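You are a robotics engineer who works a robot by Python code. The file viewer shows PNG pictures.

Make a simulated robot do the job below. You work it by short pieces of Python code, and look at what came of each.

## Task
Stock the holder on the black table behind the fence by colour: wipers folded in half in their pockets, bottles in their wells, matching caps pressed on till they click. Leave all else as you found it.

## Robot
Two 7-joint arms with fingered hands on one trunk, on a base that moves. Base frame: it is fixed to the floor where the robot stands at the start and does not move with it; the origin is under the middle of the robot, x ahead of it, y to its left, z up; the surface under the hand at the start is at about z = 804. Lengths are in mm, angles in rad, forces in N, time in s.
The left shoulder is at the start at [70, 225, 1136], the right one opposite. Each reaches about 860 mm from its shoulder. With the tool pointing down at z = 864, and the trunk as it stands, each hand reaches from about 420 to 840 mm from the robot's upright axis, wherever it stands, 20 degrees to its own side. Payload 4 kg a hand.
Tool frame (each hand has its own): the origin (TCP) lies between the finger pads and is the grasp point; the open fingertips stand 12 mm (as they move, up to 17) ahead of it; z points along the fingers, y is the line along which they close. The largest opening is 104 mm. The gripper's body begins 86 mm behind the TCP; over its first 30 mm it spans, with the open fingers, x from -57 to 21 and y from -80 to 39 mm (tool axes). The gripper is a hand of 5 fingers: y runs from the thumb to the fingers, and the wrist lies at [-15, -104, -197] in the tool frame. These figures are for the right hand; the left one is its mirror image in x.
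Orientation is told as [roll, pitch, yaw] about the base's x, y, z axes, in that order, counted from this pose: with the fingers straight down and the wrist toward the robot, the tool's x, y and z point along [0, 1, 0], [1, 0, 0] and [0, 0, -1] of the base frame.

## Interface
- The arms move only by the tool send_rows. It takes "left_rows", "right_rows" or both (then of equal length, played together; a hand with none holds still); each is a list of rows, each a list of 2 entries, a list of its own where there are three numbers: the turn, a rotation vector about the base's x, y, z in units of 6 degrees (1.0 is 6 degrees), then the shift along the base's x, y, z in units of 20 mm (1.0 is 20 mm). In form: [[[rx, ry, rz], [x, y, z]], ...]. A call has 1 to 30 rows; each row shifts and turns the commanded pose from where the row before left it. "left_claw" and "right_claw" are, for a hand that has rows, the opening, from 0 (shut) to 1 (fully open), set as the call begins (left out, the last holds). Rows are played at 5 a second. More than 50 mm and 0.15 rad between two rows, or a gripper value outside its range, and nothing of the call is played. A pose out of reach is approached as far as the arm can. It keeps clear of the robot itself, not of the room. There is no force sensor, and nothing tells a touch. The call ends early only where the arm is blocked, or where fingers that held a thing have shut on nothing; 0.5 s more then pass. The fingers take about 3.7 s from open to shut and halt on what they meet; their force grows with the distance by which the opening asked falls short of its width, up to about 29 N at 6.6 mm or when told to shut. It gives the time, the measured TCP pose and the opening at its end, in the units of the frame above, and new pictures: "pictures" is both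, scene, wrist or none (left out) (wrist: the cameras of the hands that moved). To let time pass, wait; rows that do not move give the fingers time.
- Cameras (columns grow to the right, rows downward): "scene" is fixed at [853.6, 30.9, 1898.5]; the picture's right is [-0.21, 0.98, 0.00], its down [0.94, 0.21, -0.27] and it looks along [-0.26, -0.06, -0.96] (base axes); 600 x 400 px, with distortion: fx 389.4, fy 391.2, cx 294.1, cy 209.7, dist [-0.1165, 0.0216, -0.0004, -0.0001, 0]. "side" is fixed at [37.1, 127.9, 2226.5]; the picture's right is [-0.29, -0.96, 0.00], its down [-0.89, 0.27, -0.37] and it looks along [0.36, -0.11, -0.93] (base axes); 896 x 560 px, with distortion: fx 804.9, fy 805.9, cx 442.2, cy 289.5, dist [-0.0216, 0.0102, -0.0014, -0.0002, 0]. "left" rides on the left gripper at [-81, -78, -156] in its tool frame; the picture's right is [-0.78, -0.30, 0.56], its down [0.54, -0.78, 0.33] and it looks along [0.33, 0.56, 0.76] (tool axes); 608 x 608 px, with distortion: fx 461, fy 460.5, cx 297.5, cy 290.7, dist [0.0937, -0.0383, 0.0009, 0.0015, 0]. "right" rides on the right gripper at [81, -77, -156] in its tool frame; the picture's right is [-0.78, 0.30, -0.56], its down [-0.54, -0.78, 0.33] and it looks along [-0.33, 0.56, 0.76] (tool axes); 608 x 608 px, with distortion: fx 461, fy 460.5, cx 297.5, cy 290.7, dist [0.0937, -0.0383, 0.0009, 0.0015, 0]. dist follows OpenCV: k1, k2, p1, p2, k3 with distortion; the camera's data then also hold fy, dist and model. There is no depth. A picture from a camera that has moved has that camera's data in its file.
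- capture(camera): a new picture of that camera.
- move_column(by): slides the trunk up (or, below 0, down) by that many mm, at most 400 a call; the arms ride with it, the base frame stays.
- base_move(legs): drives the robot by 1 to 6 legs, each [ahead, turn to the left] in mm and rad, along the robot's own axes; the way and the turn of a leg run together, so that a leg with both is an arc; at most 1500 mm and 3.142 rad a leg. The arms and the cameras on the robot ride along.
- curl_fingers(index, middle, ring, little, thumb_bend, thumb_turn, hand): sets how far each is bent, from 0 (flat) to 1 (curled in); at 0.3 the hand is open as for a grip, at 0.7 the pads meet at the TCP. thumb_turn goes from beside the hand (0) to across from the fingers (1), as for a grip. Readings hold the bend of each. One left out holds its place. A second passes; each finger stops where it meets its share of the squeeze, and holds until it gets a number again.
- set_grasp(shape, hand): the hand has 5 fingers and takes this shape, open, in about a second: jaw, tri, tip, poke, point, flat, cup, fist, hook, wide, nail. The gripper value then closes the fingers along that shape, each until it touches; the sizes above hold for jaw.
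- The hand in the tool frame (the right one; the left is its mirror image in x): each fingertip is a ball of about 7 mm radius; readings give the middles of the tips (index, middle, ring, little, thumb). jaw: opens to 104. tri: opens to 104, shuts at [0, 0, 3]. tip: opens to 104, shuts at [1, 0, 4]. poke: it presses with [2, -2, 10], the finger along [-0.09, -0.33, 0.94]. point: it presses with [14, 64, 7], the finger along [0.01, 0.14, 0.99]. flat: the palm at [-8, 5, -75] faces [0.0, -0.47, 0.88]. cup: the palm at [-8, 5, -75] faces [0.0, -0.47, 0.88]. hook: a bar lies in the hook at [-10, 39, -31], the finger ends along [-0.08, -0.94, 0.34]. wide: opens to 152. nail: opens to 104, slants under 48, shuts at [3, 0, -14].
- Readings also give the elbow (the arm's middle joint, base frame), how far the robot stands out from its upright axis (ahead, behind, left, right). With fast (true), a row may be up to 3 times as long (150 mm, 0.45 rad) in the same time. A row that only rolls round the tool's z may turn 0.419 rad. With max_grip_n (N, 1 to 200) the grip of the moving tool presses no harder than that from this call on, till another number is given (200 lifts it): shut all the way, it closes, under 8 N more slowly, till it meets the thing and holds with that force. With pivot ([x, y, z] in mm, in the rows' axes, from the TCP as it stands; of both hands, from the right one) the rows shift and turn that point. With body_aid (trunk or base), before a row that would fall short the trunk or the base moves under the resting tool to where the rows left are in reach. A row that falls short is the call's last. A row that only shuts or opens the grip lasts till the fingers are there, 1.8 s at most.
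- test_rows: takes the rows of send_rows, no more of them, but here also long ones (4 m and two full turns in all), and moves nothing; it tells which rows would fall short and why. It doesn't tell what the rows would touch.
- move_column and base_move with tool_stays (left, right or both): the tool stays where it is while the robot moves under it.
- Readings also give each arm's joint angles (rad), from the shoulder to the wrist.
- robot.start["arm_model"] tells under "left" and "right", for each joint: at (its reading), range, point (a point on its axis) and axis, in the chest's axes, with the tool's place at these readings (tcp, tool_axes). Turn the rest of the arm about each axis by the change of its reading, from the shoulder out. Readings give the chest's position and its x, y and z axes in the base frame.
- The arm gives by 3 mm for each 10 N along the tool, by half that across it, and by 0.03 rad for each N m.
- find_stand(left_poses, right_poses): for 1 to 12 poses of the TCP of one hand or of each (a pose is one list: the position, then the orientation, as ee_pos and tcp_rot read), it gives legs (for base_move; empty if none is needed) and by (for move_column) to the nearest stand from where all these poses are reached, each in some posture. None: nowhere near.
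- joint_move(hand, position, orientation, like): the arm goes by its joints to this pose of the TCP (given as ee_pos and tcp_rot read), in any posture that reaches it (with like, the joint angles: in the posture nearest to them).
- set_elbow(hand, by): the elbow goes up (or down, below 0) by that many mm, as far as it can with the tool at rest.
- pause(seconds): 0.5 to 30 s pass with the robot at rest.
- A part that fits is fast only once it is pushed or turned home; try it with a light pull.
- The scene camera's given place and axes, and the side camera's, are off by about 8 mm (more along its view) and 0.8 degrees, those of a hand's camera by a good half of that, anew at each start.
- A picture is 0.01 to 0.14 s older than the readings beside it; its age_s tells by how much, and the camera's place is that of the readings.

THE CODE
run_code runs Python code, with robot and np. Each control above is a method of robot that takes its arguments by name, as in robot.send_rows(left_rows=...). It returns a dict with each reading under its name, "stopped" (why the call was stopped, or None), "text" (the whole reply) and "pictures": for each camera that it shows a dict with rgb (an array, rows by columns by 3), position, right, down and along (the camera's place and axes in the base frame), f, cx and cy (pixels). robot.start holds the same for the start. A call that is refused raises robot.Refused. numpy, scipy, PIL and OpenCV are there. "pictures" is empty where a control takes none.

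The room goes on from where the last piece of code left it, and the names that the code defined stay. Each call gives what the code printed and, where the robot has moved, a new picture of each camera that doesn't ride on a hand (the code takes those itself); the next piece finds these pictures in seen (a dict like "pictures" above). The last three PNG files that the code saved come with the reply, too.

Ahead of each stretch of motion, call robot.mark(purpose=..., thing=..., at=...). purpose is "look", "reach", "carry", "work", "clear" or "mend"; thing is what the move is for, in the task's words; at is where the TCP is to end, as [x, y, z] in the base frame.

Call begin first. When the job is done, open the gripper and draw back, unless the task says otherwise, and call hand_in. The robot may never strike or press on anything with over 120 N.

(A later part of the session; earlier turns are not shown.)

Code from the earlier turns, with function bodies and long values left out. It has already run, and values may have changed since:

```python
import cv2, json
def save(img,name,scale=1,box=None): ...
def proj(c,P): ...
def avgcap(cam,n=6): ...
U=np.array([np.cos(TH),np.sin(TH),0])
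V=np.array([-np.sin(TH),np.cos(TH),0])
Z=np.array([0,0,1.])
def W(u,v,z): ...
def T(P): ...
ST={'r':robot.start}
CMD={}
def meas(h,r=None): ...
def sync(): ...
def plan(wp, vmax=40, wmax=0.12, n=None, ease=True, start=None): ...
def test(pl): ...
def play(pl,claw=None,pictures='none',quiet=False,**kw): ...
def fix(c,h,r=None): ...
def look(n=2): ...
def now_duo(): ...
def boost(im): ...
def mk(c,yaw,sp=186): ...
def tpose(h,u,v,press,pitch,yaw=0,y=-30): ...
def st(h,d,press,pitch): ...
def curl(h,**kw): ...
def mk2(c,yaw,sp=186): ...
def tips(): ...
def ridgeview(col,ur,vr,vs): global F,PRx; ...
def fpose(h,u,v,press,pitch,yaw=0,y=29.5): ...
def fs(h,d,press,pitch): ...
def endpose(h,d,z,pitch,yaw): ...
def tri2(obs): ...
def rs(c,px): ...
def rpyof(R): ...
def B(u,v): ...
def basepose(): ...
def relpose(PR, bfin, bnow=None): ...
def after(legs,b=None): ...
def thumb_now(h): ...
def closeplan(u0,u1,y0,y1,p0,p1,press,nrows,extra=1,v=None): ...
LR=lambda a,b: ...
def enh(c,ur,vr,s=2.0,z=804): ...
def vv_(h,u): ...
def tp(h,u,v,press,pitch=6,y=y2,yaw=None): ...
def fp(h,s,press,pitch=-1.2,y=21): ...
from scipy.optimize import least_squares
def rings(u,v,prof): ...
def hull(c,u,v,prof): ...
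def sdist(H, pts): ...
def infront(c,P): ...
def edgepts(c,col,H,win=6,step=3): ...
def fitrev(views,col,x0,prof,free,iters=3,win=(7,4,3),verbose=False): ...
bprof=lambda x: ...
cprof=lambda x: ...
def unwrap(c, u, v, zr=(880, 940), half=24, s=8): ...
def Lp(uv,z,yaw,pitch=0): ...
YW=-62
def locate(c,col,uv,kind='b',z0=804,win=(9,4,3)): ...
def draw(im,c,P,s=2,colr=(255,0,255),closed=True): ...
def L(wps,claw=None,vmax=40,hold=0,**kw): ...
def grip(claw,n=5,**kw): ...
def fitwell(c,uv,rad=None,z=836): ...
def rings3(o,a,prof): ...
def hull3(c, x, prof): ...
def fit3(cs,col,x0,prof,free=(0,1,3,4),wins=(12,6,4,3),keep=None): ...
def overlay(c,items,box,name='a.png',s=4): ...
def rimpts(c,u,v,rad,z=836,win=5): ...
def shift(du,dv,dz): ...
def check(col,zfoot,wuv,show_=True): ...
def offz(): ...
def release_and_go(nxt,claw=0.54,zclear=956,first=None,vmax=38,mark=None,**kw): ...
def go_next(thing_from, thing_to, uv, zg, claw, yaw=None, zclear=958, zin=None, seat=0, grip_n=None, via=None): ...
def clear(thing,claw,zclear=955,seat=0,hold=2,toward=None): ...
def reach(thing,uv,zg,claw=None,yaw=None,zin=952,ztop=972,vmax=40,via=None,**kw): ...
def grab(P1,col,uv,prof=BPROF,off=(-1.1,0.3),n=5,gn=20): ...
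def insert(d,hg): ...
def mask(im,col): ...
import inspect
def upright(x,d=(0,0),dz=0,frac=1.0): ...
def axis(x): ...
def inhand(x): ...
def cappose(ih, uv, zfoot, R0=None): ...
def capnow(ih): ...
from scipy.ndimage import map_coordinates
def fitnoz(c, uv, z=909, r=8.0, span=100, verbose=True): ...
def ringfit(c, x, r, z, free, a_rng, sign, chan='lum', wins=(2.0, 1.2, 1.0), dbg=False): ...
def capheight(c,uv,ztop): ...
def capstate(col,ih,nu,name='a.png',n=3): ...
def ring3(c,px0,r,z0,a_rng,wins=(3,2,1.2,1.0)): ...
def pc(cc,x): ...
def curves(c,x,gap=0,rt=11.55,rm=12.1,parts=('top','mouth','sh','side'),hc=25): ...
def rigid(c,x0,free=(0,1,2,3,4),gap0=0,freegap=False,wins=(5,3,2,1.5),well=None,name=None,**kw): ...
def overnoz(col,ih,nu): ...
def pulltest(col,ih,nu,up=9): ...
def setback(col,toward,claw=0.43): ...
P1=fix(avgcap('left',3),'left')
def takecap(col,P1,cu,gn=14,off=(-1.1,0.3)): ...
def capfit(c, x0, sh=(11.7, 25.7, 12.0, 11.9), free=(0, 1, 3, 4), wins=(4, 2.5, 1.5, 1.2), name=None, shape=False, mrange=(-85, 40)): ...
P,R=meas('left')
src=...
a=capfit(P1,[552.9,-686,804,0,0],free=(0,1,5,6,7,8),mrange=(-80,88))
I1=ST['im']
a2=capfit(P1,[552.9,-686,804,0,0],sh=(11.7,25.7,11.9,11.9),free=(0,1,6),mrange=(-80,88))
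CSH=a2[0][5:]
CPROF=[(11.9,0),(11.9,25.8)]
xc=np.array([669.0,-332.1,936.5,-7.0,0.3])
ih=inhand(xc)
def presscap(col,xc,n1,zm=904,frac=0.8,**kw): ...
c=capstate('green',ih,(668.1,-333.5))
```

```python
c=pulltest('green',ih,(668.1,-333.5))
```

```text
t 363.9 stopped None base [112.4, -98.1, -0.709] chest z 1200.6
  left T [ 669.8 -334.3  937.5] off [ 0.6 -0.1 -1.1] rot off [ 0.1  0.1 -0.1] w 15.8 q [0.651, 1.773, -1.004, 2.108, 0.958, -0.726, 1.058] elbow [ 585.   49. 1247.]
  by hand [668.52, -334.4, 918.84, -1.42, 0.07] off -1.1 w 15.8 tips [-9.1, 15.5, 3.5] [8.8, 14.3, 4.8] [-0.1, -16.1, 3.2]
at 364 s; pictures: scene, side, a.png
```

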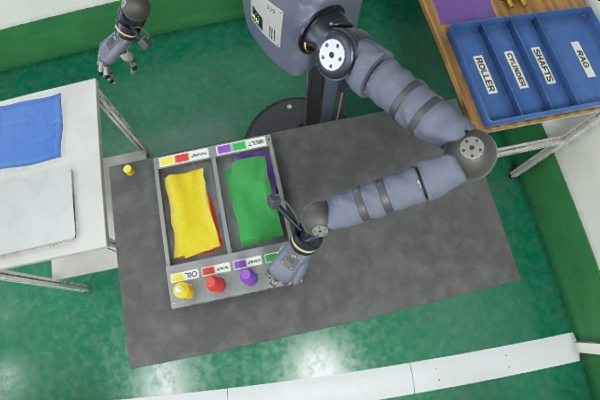

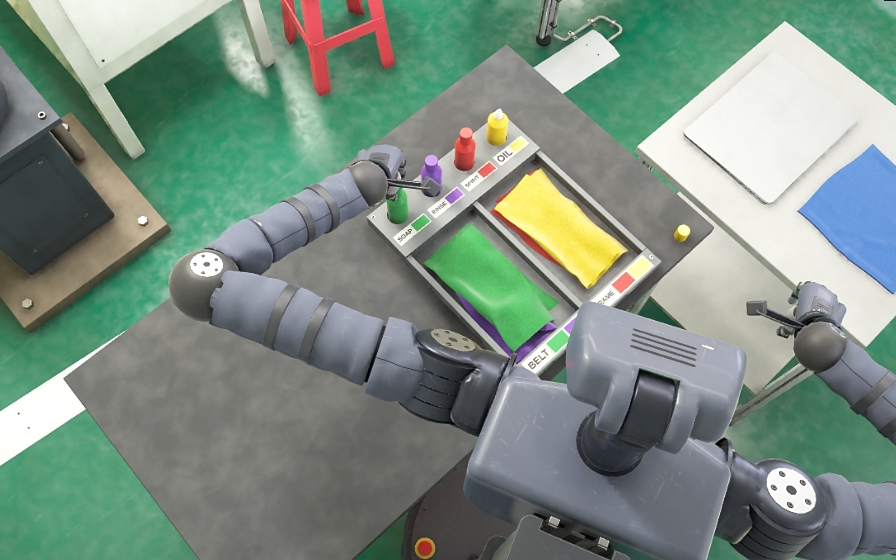

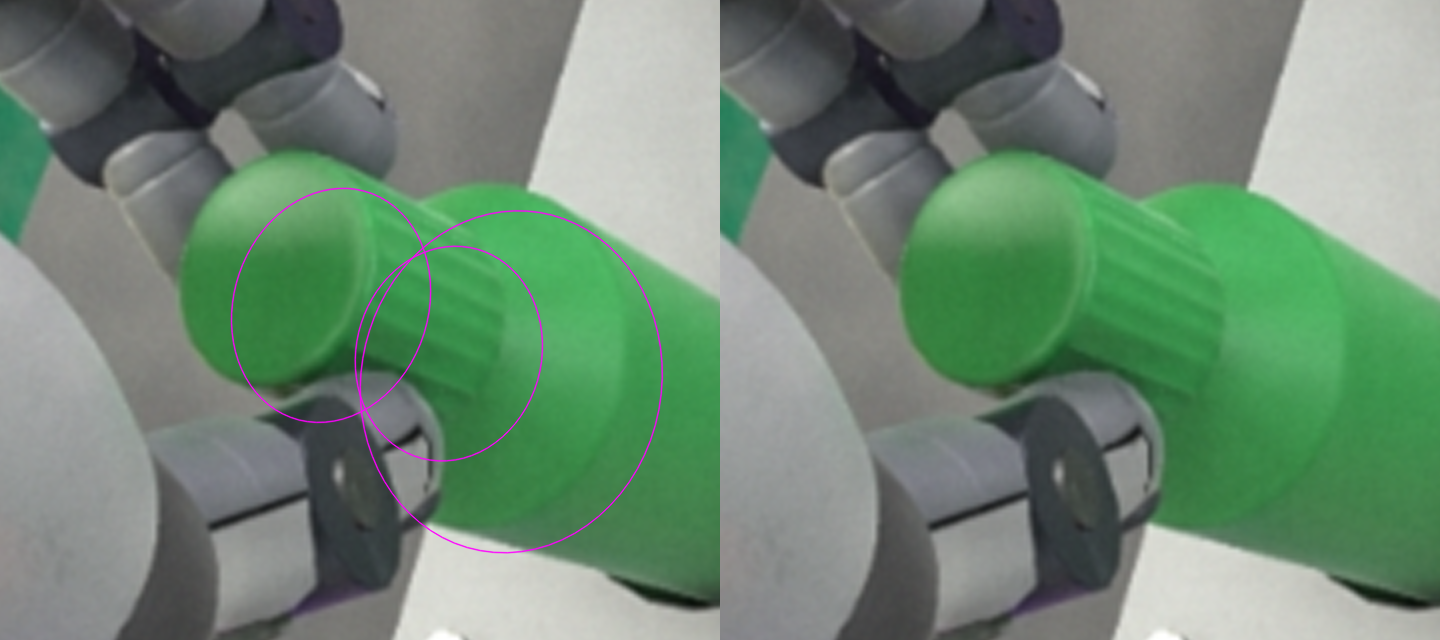

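```python
cu=np.array([274.3,-727.3]); tu=cu+[1.1,-0.3]
setback('green',cu)
PG=fix(avgcap('left',4),'left')
print('capped',rigid(PG,[667.8,-333.2,807,0.5,-0.5],free=(0,1,3,4),gap0=1,freegap=True,well=np.array([667.8,-333.0]),name='b.png'))
wps=[Lp([590,-410],962,-51),Lp([420,-590],940,-58),Lp([290,-712],895,YW),Lp(tu,855,YW),Lp(tu,823.5,YW)]
pl=plan({'left':wps},vmax=42); rr=test(pl)
if 'every row is in reach' in rr['text']:
    robot.mark(purpose='reach',thing='yellow cap',at=[float(x) for x in W(*tu,823)])
    r=L(wps,0.42,vmax=42)
    P1=fix(avgcap('left',3),'left')
    o=fit3(P1,'yellow',[*cu,804,0,0],CPROF,free=(0,1)); print(o[:3])
    for h in (25,25.5,26,26.5): print(h,fit3(P1,'yellow',o[0],[(11.9,0),(11.9,h)])[:3])
    save(P1['rgb'],'a.png')
```

```text
t 365.4 stopped None base [112.4, -98.1, -0.709] chest z 1200.6
  left T [ 669.1 -334.5  929.9] off [-0.  -0.4  1.3] rot off [ 0.1  0.  -0.1] w 15.9 q [0.644, 1.761, -1.018, 2.103, 0.925, -0.714, 1.08] elbow [ 587.   47. 1243.]
t 368.3 stopped None base [112.4, -98.1, -0.709] chest z 1200.6
  left T [ 667.1 -335.7  959.6] off [ 0.   0.6 -0.4] rot off [ 0.1  0.1 -0.1] w 44.4 q [0.667, 1.796, -0.953, 2.129, 1.03, -0.766, 1.018] elbow [ 582.   52. 1253.]
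capped ([668.03, -333.71, 807.0, -0.58, -0.47, 2.63], {np.str_('top'): 0.21, np.str_('mouth'): 0.77, np.str_('sh'): 0.16, np.str_('side'): 0.16}, np.float64(7.7))
every row is in reach
left fingertips at the last pose, as now bent (base frame): [[572.0, -572.0, 819.0], [580.0, -559.0, 819.0], [562.0, -524.0, 879.0], [567.0, -514.0, 885.0], [528.0, -529.0, 820.0]]
t 372.1 stopped None base [112.4, -98.1, -0.709] chest z 1200.9
  left T [ 275.4 -727.7  822.7] off [ 0.  -0.1 -0.8] rot off [0.1 0.1 0.1] w 43.5 q [1.002, 0.031, -1.265, 1.176, 0.351, -1.311, 1.187] elbow [ 407. -367. 1028.]
(array([ 270.9 , -725.79,  804.  ,    0.  ,    0.  ]), 121, 0.16)
25 (array([ 270.61, -725.7 ,  804.  ,    3.19,   -0.93]), 121, 0.25)
25.5 (array([ 2.7079e+02, -7.2574e+02,  8.0400e+02,  1.1500e+00, -3.9000e-01]), 121, 0.19)
26 (array([ 2.7097e+02, -7.2580e+02,  8.0400e+02, -7.3000e-01,  1.7000e-01]), 121, 0.15)
26.5 (array([ 2.7111e+02, -7.2585e+02,  8.0400e+02, -2.3300e+00,  6.6000e-01]), 121, 0.12)
at 372 s; pictures: scene, side, b.png, a.png
```

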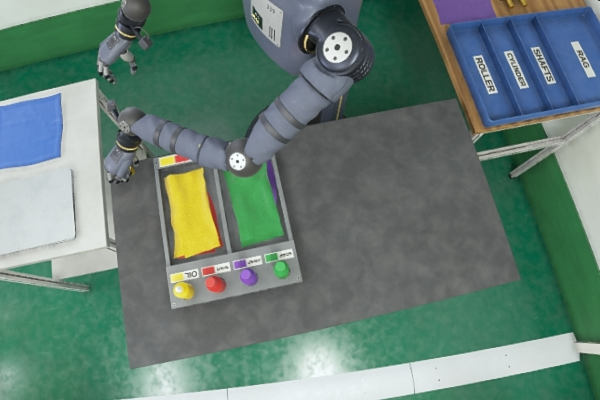

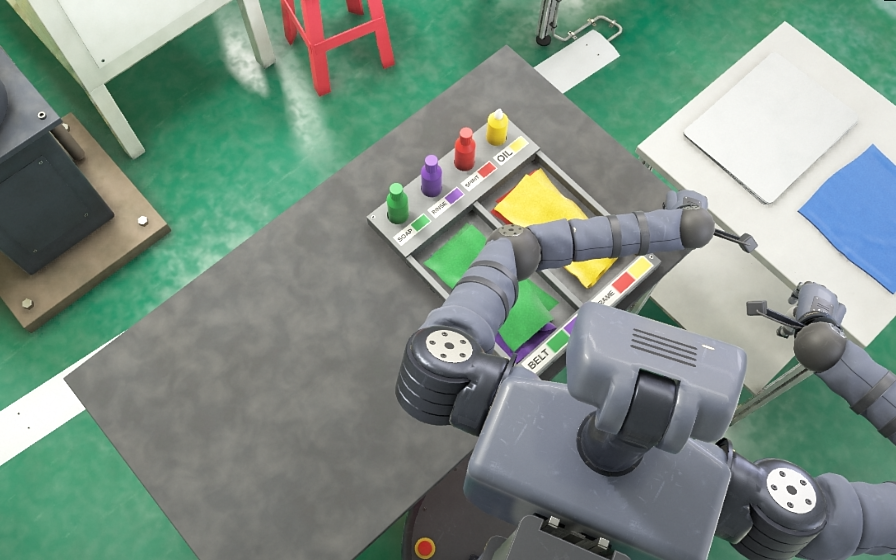

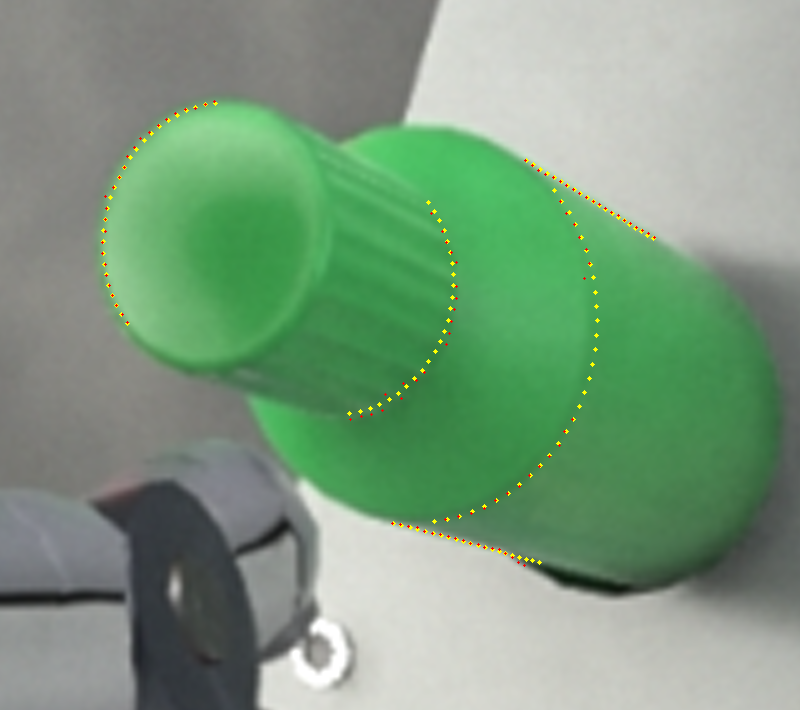

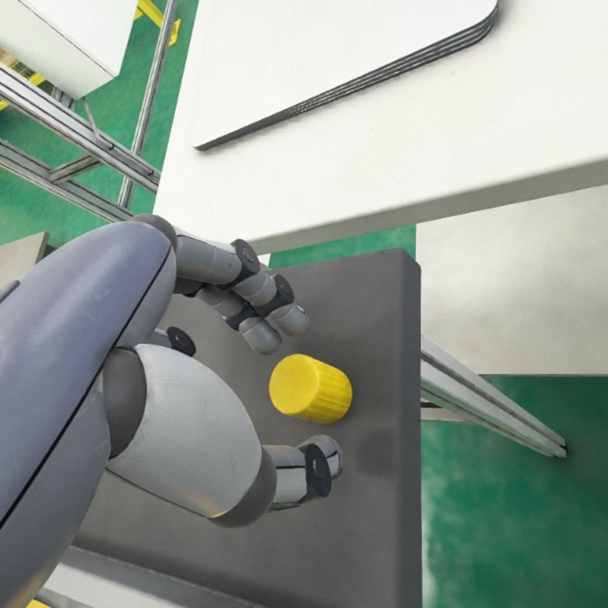

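```python
ih=takecap('yellow',P1,(271,-725.8))
nu=np.array([667.4,-596.6]); q=cappose(ih,nu,937)
robot.mark(purpose='carry',thing='yellow cap',at=[float(x) for x in q[0]])
p=T(CMD['left'][0])
r=L([Lp(p[:2]+[2,1],862,YW),Lp([380,-690],925,YW),(W(580,-625,964),q[1]),(W(655,-601,964),q[1]),q],vmax=40)
c,xc,n1=overnoz('yellow',ih,nu)
print(capfit(c,xc,sh=CSH,mrange=(-35,88)))
```

```text
found (array([ 270.9 , -725.79,  804.  ,    0.  ,    0.  ]), 121, 0.16) shift [-3.4  1.6]
t 373.8 stopped None base [112.4, -98.1, -0.709] chest z 1200.9
  left T [ 272.2 -726.2  823.3] off [ 0.2 -0.2 -0.2] rot off [-0.1  0.1  0.1] w 16.9 q [1.0, 0.03, -1.265, 1.185, 0.347, -1.319, 1.194] elbow [ 407. -367. 1027.]
  tips [[-8.6, 14.9, 4.2], [9.0, 12.2, 3.9], [24.8, -7.0, -58.8], [36.1, -8.4, -64.9], [-2.3, -18.1, 3.3]]
  in hand (array([ 269.63, -724.42,  804.3 ,    0.86,   -0.96]), 99, 0.18)
t 377.0 stopped None base [112.4, -98.1, -0.709] chest z 1201.2
  left T [ 670.7 -597.6  955.6] off [ 1.   0.4 -0.5] rot off [ 0.   0.2 -0. ] w 14.2 q [1.061, 0.871, -0.915, 1.403, 0.908, -1.155, 0.487] elbow [ 602. -190. 1102.]
nozzle [ 667.74 -596.82] 33 0.05 free r [ 667.78 -596.82    8.03]
  expected [668.35, -596.17, 936.55, 0.15, -0.11] seen [667.99, -596.35, 936.55, -0.87, 0.3] (93, 0.14) tips [[-8.6, 14.9, 4.2], [7.4, 12.1, 3.7], [25.3, -3.6, -65.7], [37.2, -4.7, -70.9], [-2.3, -18.1, 3.3]]
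(array([ 6.6791e+02, -5.9636e+02,  9.3655e+02, -5.0000e-01,  4.6000e-01,
        1.1700e+01,  2.6080e+01,  1.1900e+01,  1.1900e+01]), 0.1, 76)
at 377 s; pictures: scene, side, a.png
```

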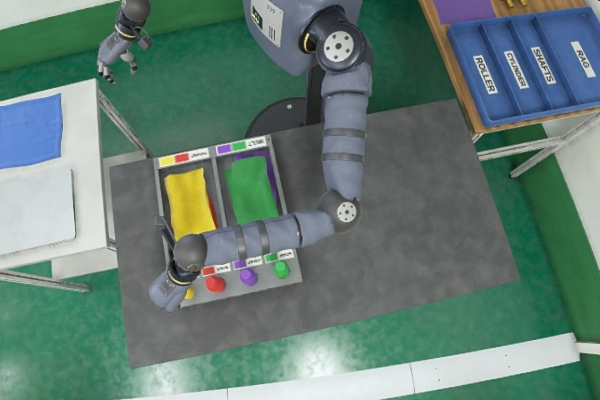

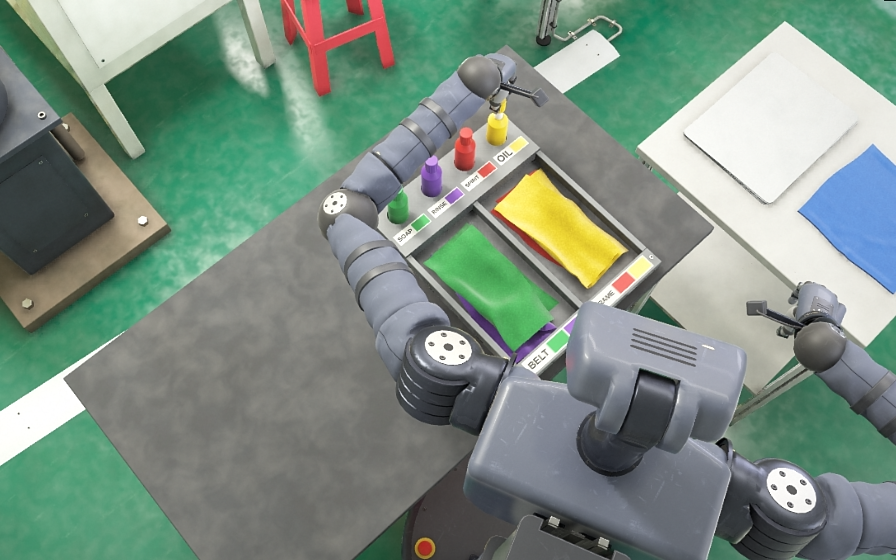

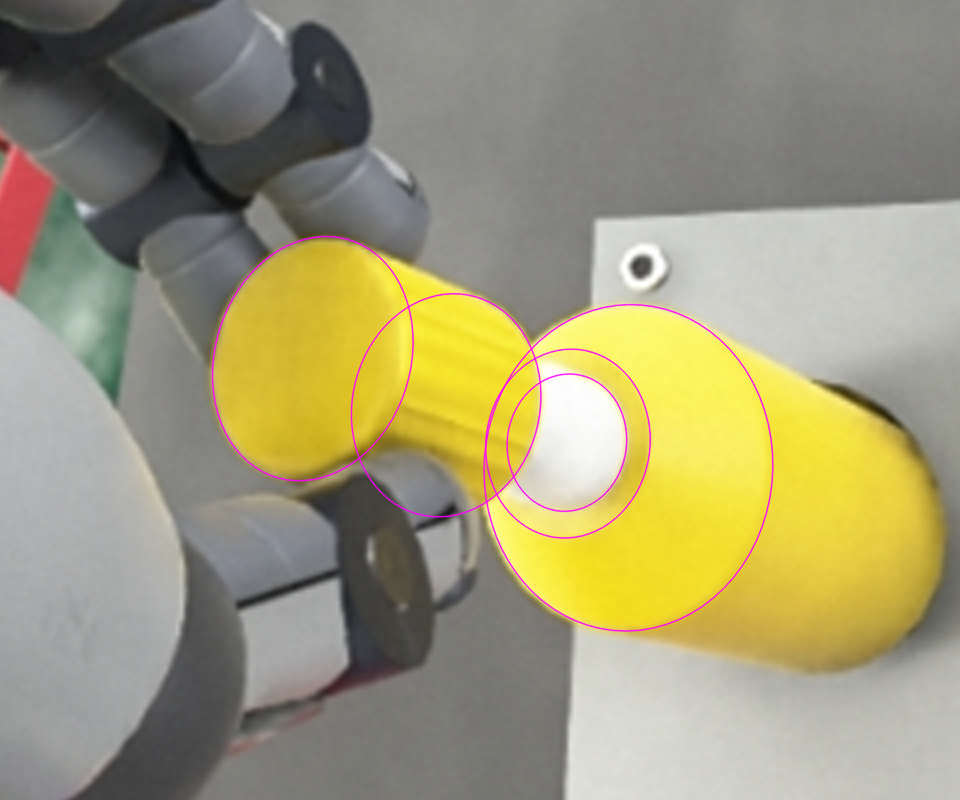

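```python
ih=inhand(xc)
presscap('yellow',xc,(668.2,-596.4))
c=capstate('yellow',ih,(667.7,-596.8),name='b.png')
g=rigid(c,[667.5,-596.8,807,0,0],free=(0,1,3,4),gap0=1,freegap=True,well=np.array([667.2,-597.0])); print(g)
if capnow(ih)[2]<912 and offz()>4.5:
    c=pulltest('yellow',ih,(667.7,-596.8))
```

```text
t 378.8 stopped None base [112.4, -98.1, -0.709] chest z 1201.2
  left T [ 669.2 -598.1  930.8] off [-0.9  0.1  7.3] rot off [-0.3 -0.5 -0. ] w 14.3 q [1.016, 0.859, -0.916, 1.379, 0.89, -1.098, 0.489] elbow [ 599. -188. 1092.]
  by hand [666.49, -596.93, 911.75, -0.62, 0.69] off 7.32 w 14.3 tips [-8.6, 14.9, 4.2] [7.4, 12.1, 3.7] [-2.3, -18.1, 3.3]
([666.48, -596.27, 807.0, 1.4, -0.57, 1.63], {np.str_('top'): 0.06, np.str_('mouth'): 0.71, np.str_('sh'): 0.32, np.str_('side'): 0.11}, np.float64(5.5))
t 380.4 stopped None base [112.4, -98.1, -0.709] chest z 1201.2
  left T [ 670.5 -598.4  940. ] off [ 0.4 -0.3 -0.5] rot off [ 0.1 -0.2  0.1] w 15.1 q [1.033, 0.86, -0.911, 1.384, 0.899, -1.129, 0.483] elbow [ 599. -190. 1095.]
  by hand [667.71, -597.13, 920.97, -0.48, 0.18] off -0.5 w 15.1 tips [-7.4, 14.2, 4.1] [9.7, 11.5, 4.2] [-2.3, -18.1, 3.3]
at 380 s; pictures: scene, side, b.png, a.png
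```

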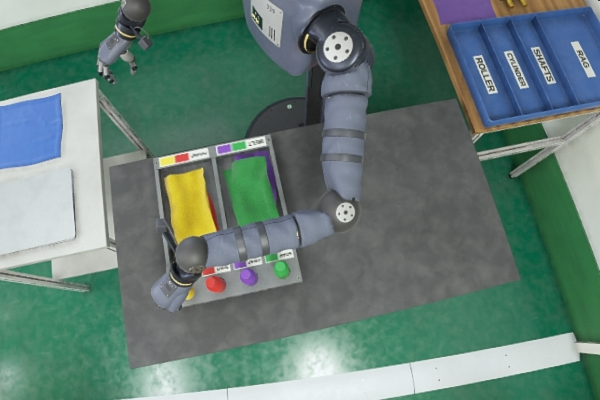

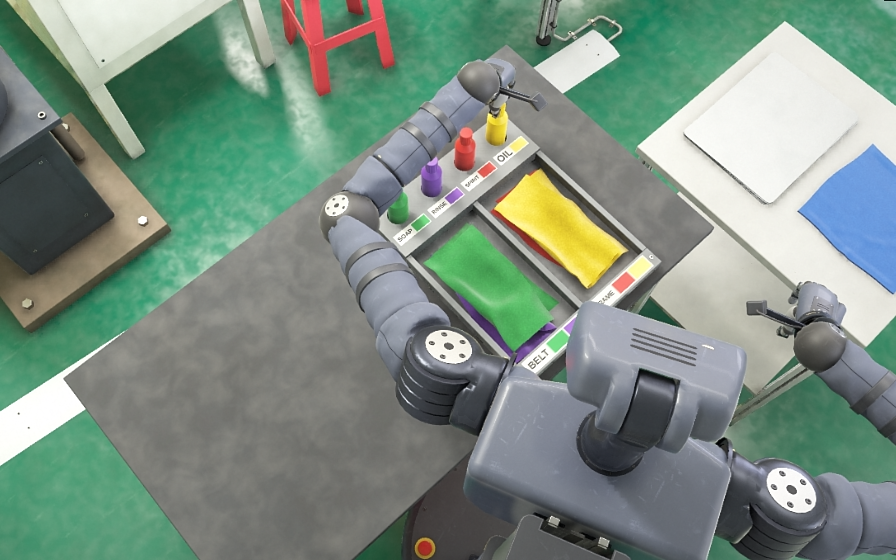

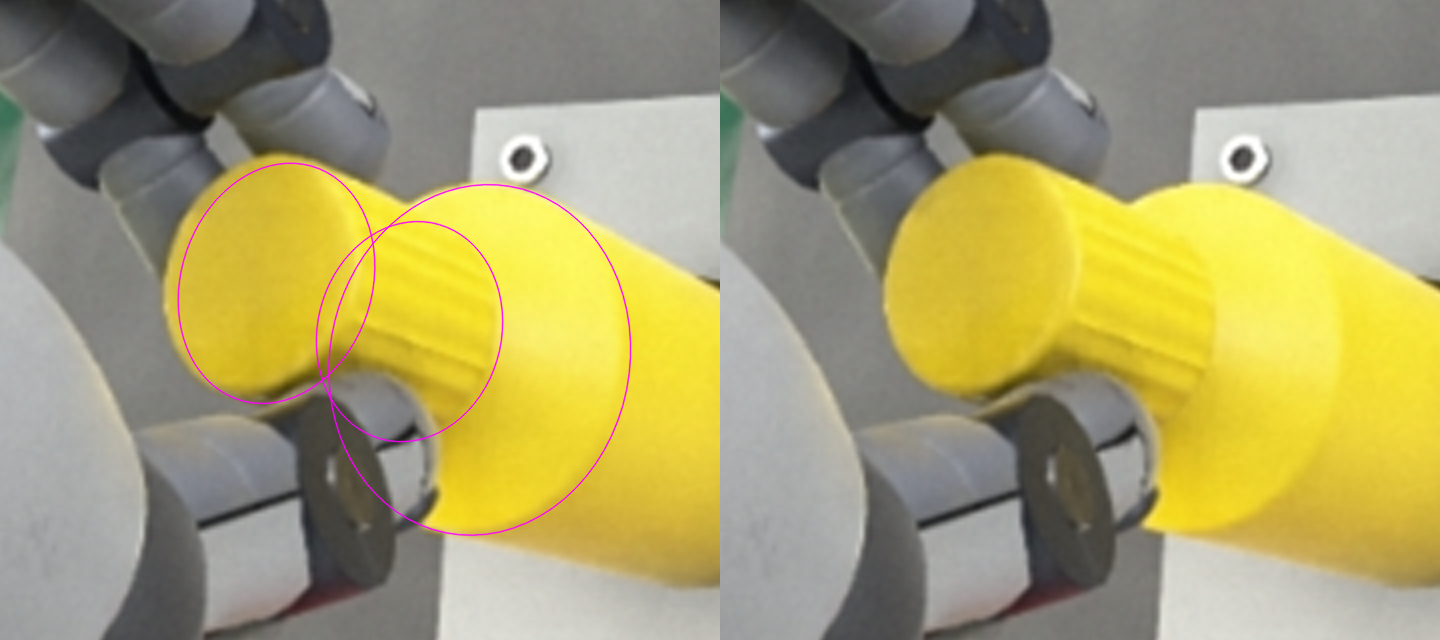

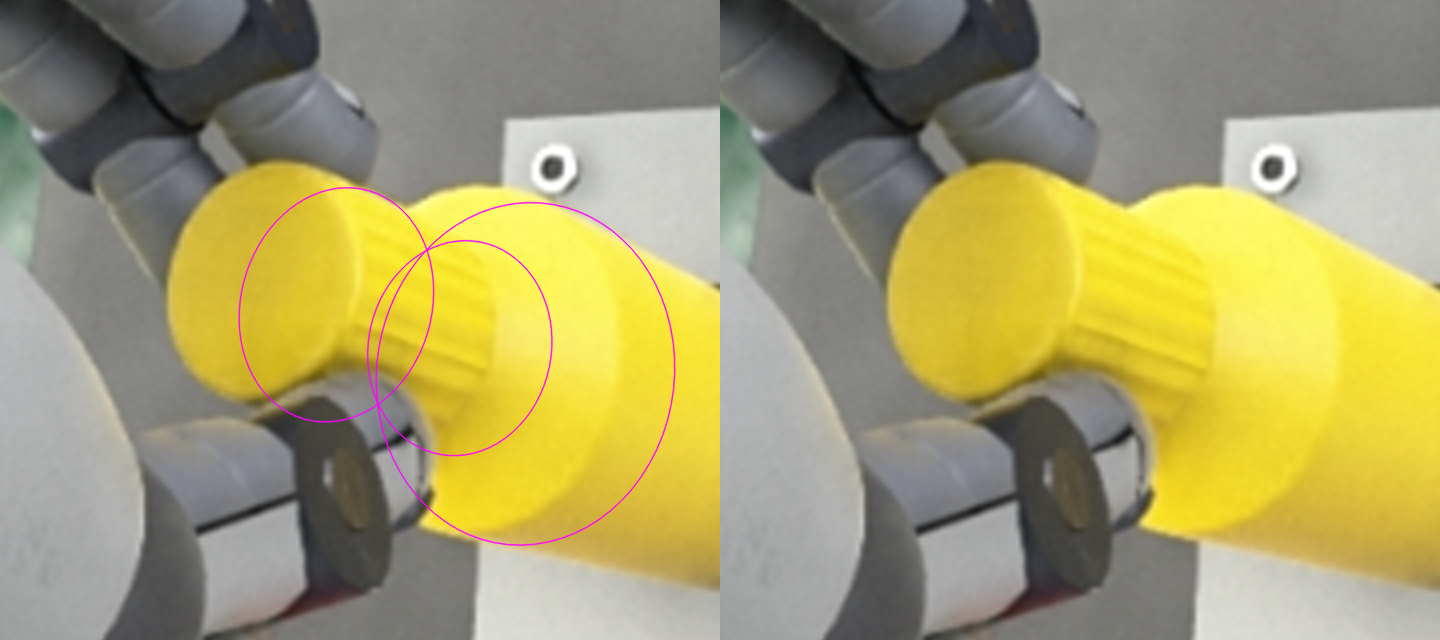

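```python
end=np.array([600,-260.])
setback('yellow',(600,-480))
PY=fix(avgcap('left',4),'left')
print('capped',rigid(PY,[667.2,-596.8,807,1,-0.5],free=(0,1,3,4),gap0=1,freegap=True,well=np.array([667.2,-597.0])))
wps=[Lp([635,-520],1000,YW),Lp([605,-380],1030,-58),Lp(end,1035,-55)]
pl=plan({'left':wps},vmax=42); rr=test(pl)
if 'every row is in reach' in rr['text']:
    robot.mark(purpose='clear',thing='holder',at=[float(x) for x in W(*end,1035)])
    r=L(wps,0.9,vmax=42)
C=look(4); PF=fix(avgcap('left',4),'left')
save(PF['rgb'],'a.png')
save(cv2.resize(C['side']['rgb'][70:400,340:740],None,fx=3,fy=3,interpolation=cv2.INTER_CUBIC),'b.png')
save(cv2.resize(C['scene']['rgb'][110:340,100:340],None,fx=4,fy=4,interpolation=cv2.INTER_CUBIC),'c.png')
```

```text
t 381.7 stopped None base [112.4, -98.1, -0.709] chest z 1201.2
  left T [ 670.2 -598.8  931.7] off [ 0.1 -0.7  1.2] rot off [-0.1 -0.2 -0. ] w 14.4 q [1.018, 0.857, -0.911, 1.377, 0.89, -1.11, 0.485] elbow [ 598. -190. 1092.]
t 384.0 stopped None base [112.4, -98.1, -0.709] chest z 1201.3
  left T [ 669.1 -595.5  959.8] off [ 0.5  0.1 -0.2] rot off [ 0.1 -0.2  0.1] w 43.9 q [1.072, 0.88, -0.923, 1.41, 0.923, -1.161, 0.49] elbow [ 603. -188. 1105.]
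capped ([666.39, -597.79, 807.0, 1.65, -0.29, 0.93], {np.str_('top'): 0.13, np.str_('mouth'): 0.83, np.str_('sh'): 0.32, np.str_('side'): 0.22}, np.float64(6.9))
every row is in reach
left fingertips at the last pose, as now bent (base frame): [[675.0, -10.0, 1031.0], [685.0, 5.0, 1031.0], [661.0, 38.0, 1090.0], [665.0, 48.0, 1097.0], [628.0, 28.0, 1032.0]]
t 386.7 stopped None base [112.4, -98.1, -0.709] chest z 1200.7
  left T [ 600.1 -260.1 1034.8] off [ 0.1 -0.1 -0.2] rot off [-0.2 -0.1 -0.2] w 93.8 q [0.967, 2.159, -1.065, 2.423, 1.351, -0.778, 0.719] elbow [ 500.  133. 1304.]
at 387 s; pictures: scene, side, a.png, b.png, c.png
```

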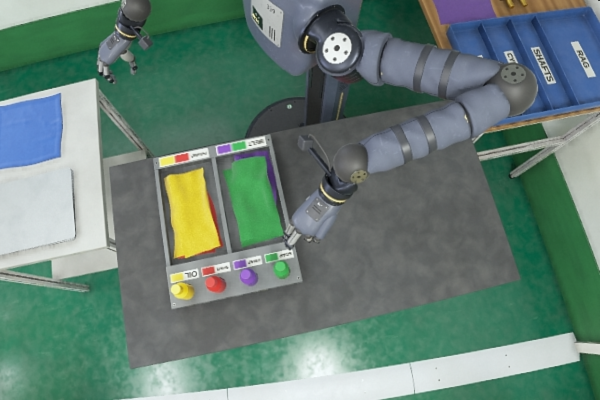

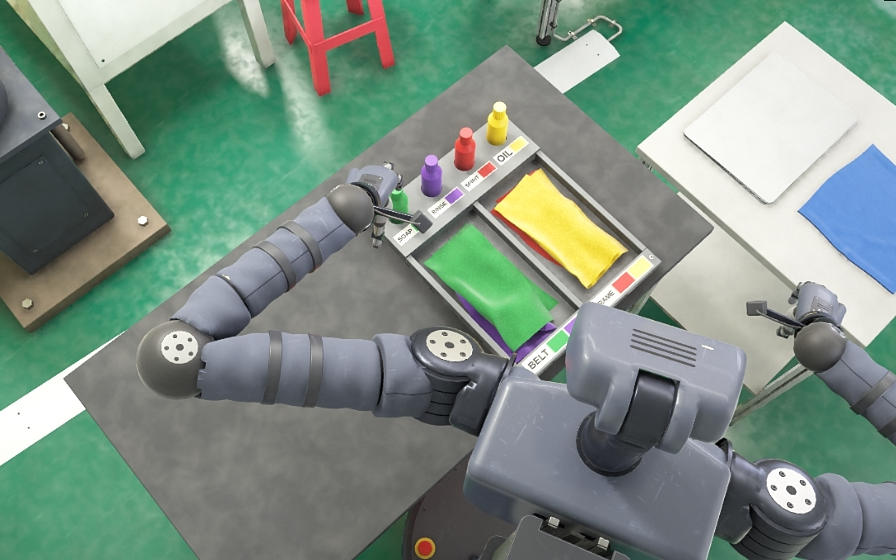

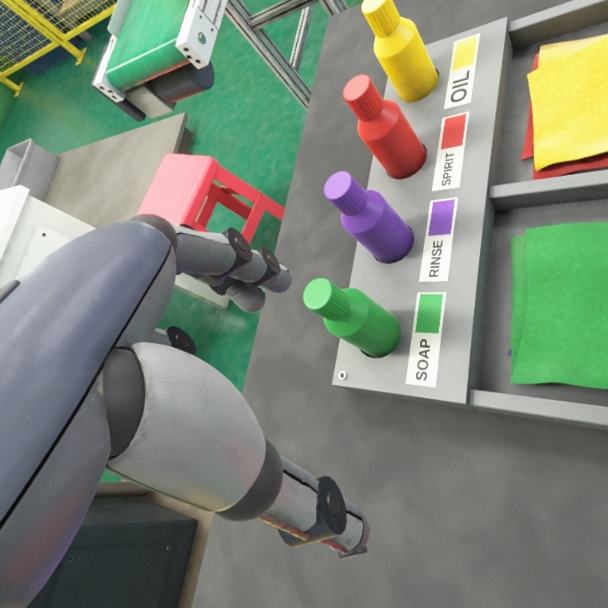

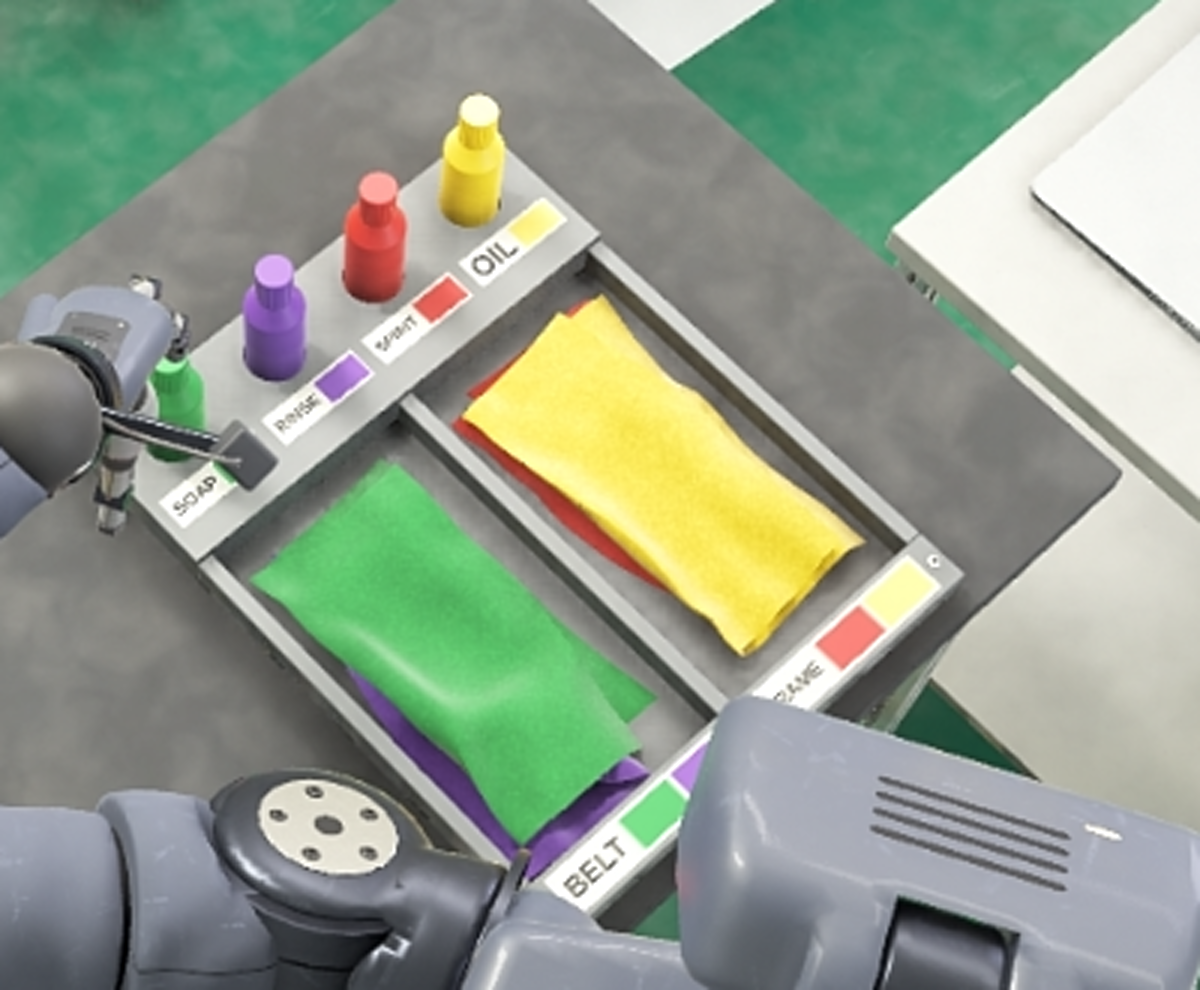

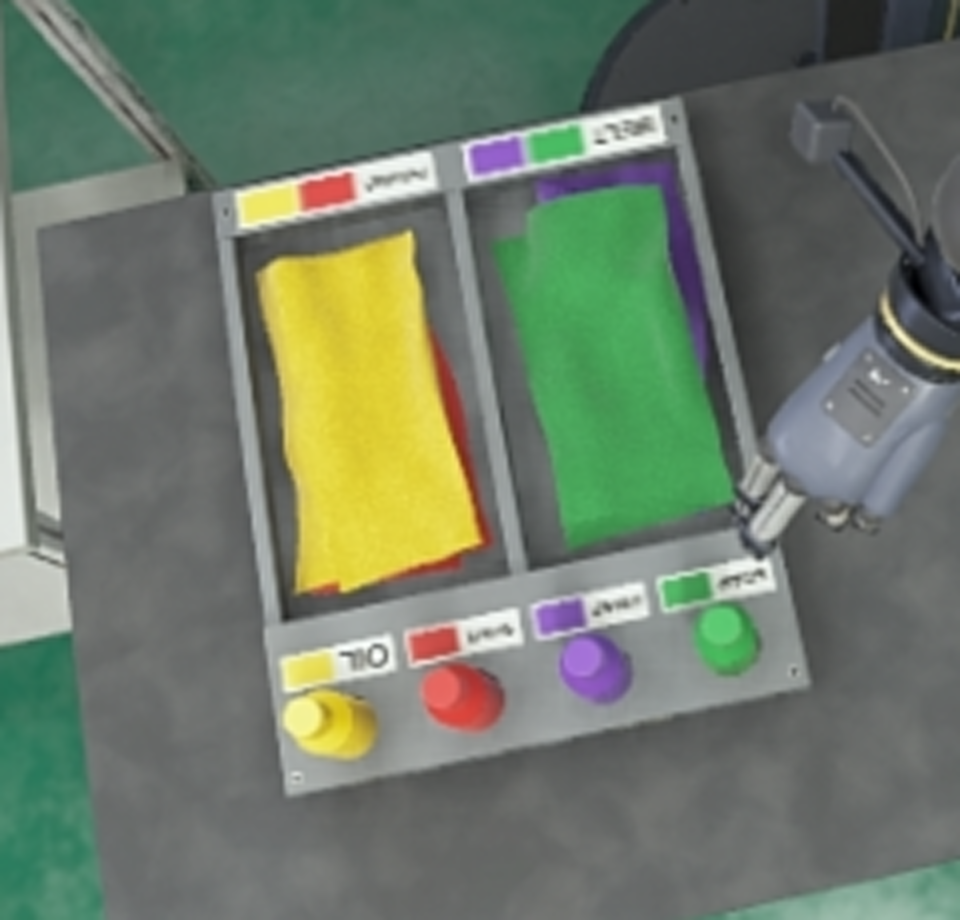

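```python
S0=robot.start['pictures']
save(np.vstack([S0['side']['rgb'],C['side']['rgb']]),'a.png')
save(cv2.resize(np.vstack([S0['scene']['rgb'],C['scene']['rgb']]),None,fx=1.5,fy=1.5,interpolation=cv2.INTER_CUBIC),'b.png')
ims=[unwrap(PF,*uv,zr=(885,950),s=6) for uv in [(667.8,-333.5),(668.8,-422.3),(669,-510.5),(668.5,-597.5)]]
save(np.hstack(ims),'c.png')
```

```text
at 387 s; pictures: a.png, b.png, c.png
```

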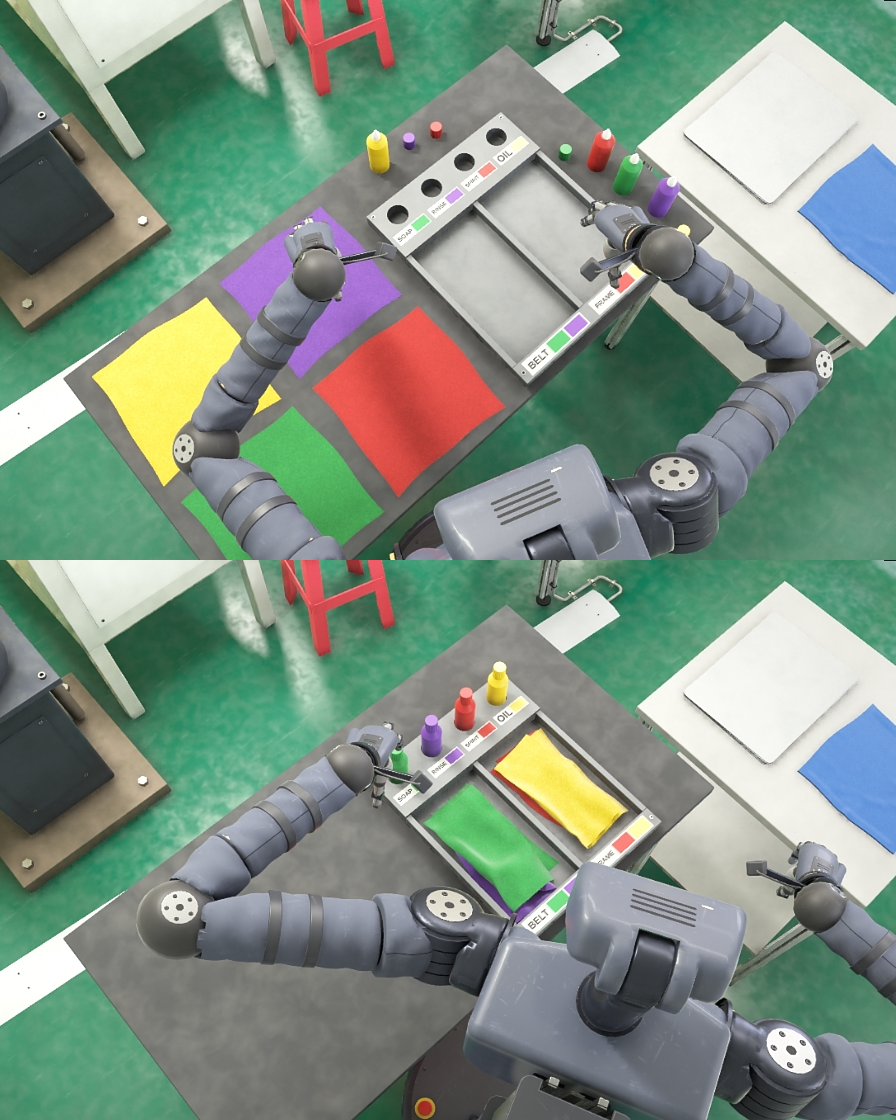

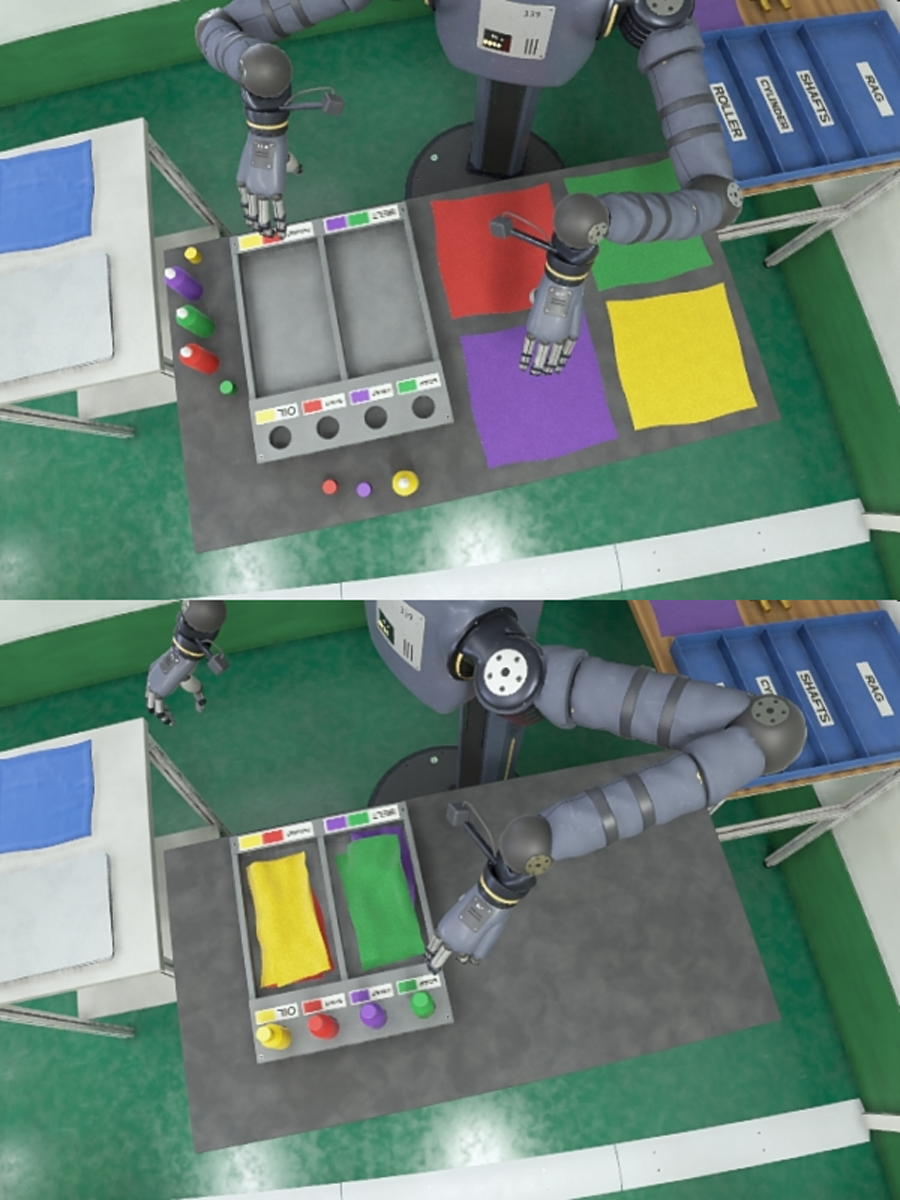

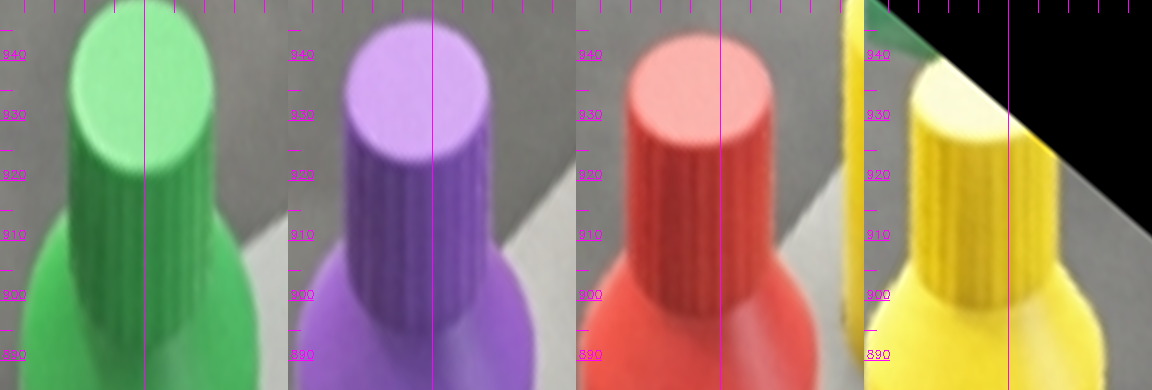

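Request:
hand_in()

```text
Handed in.
```

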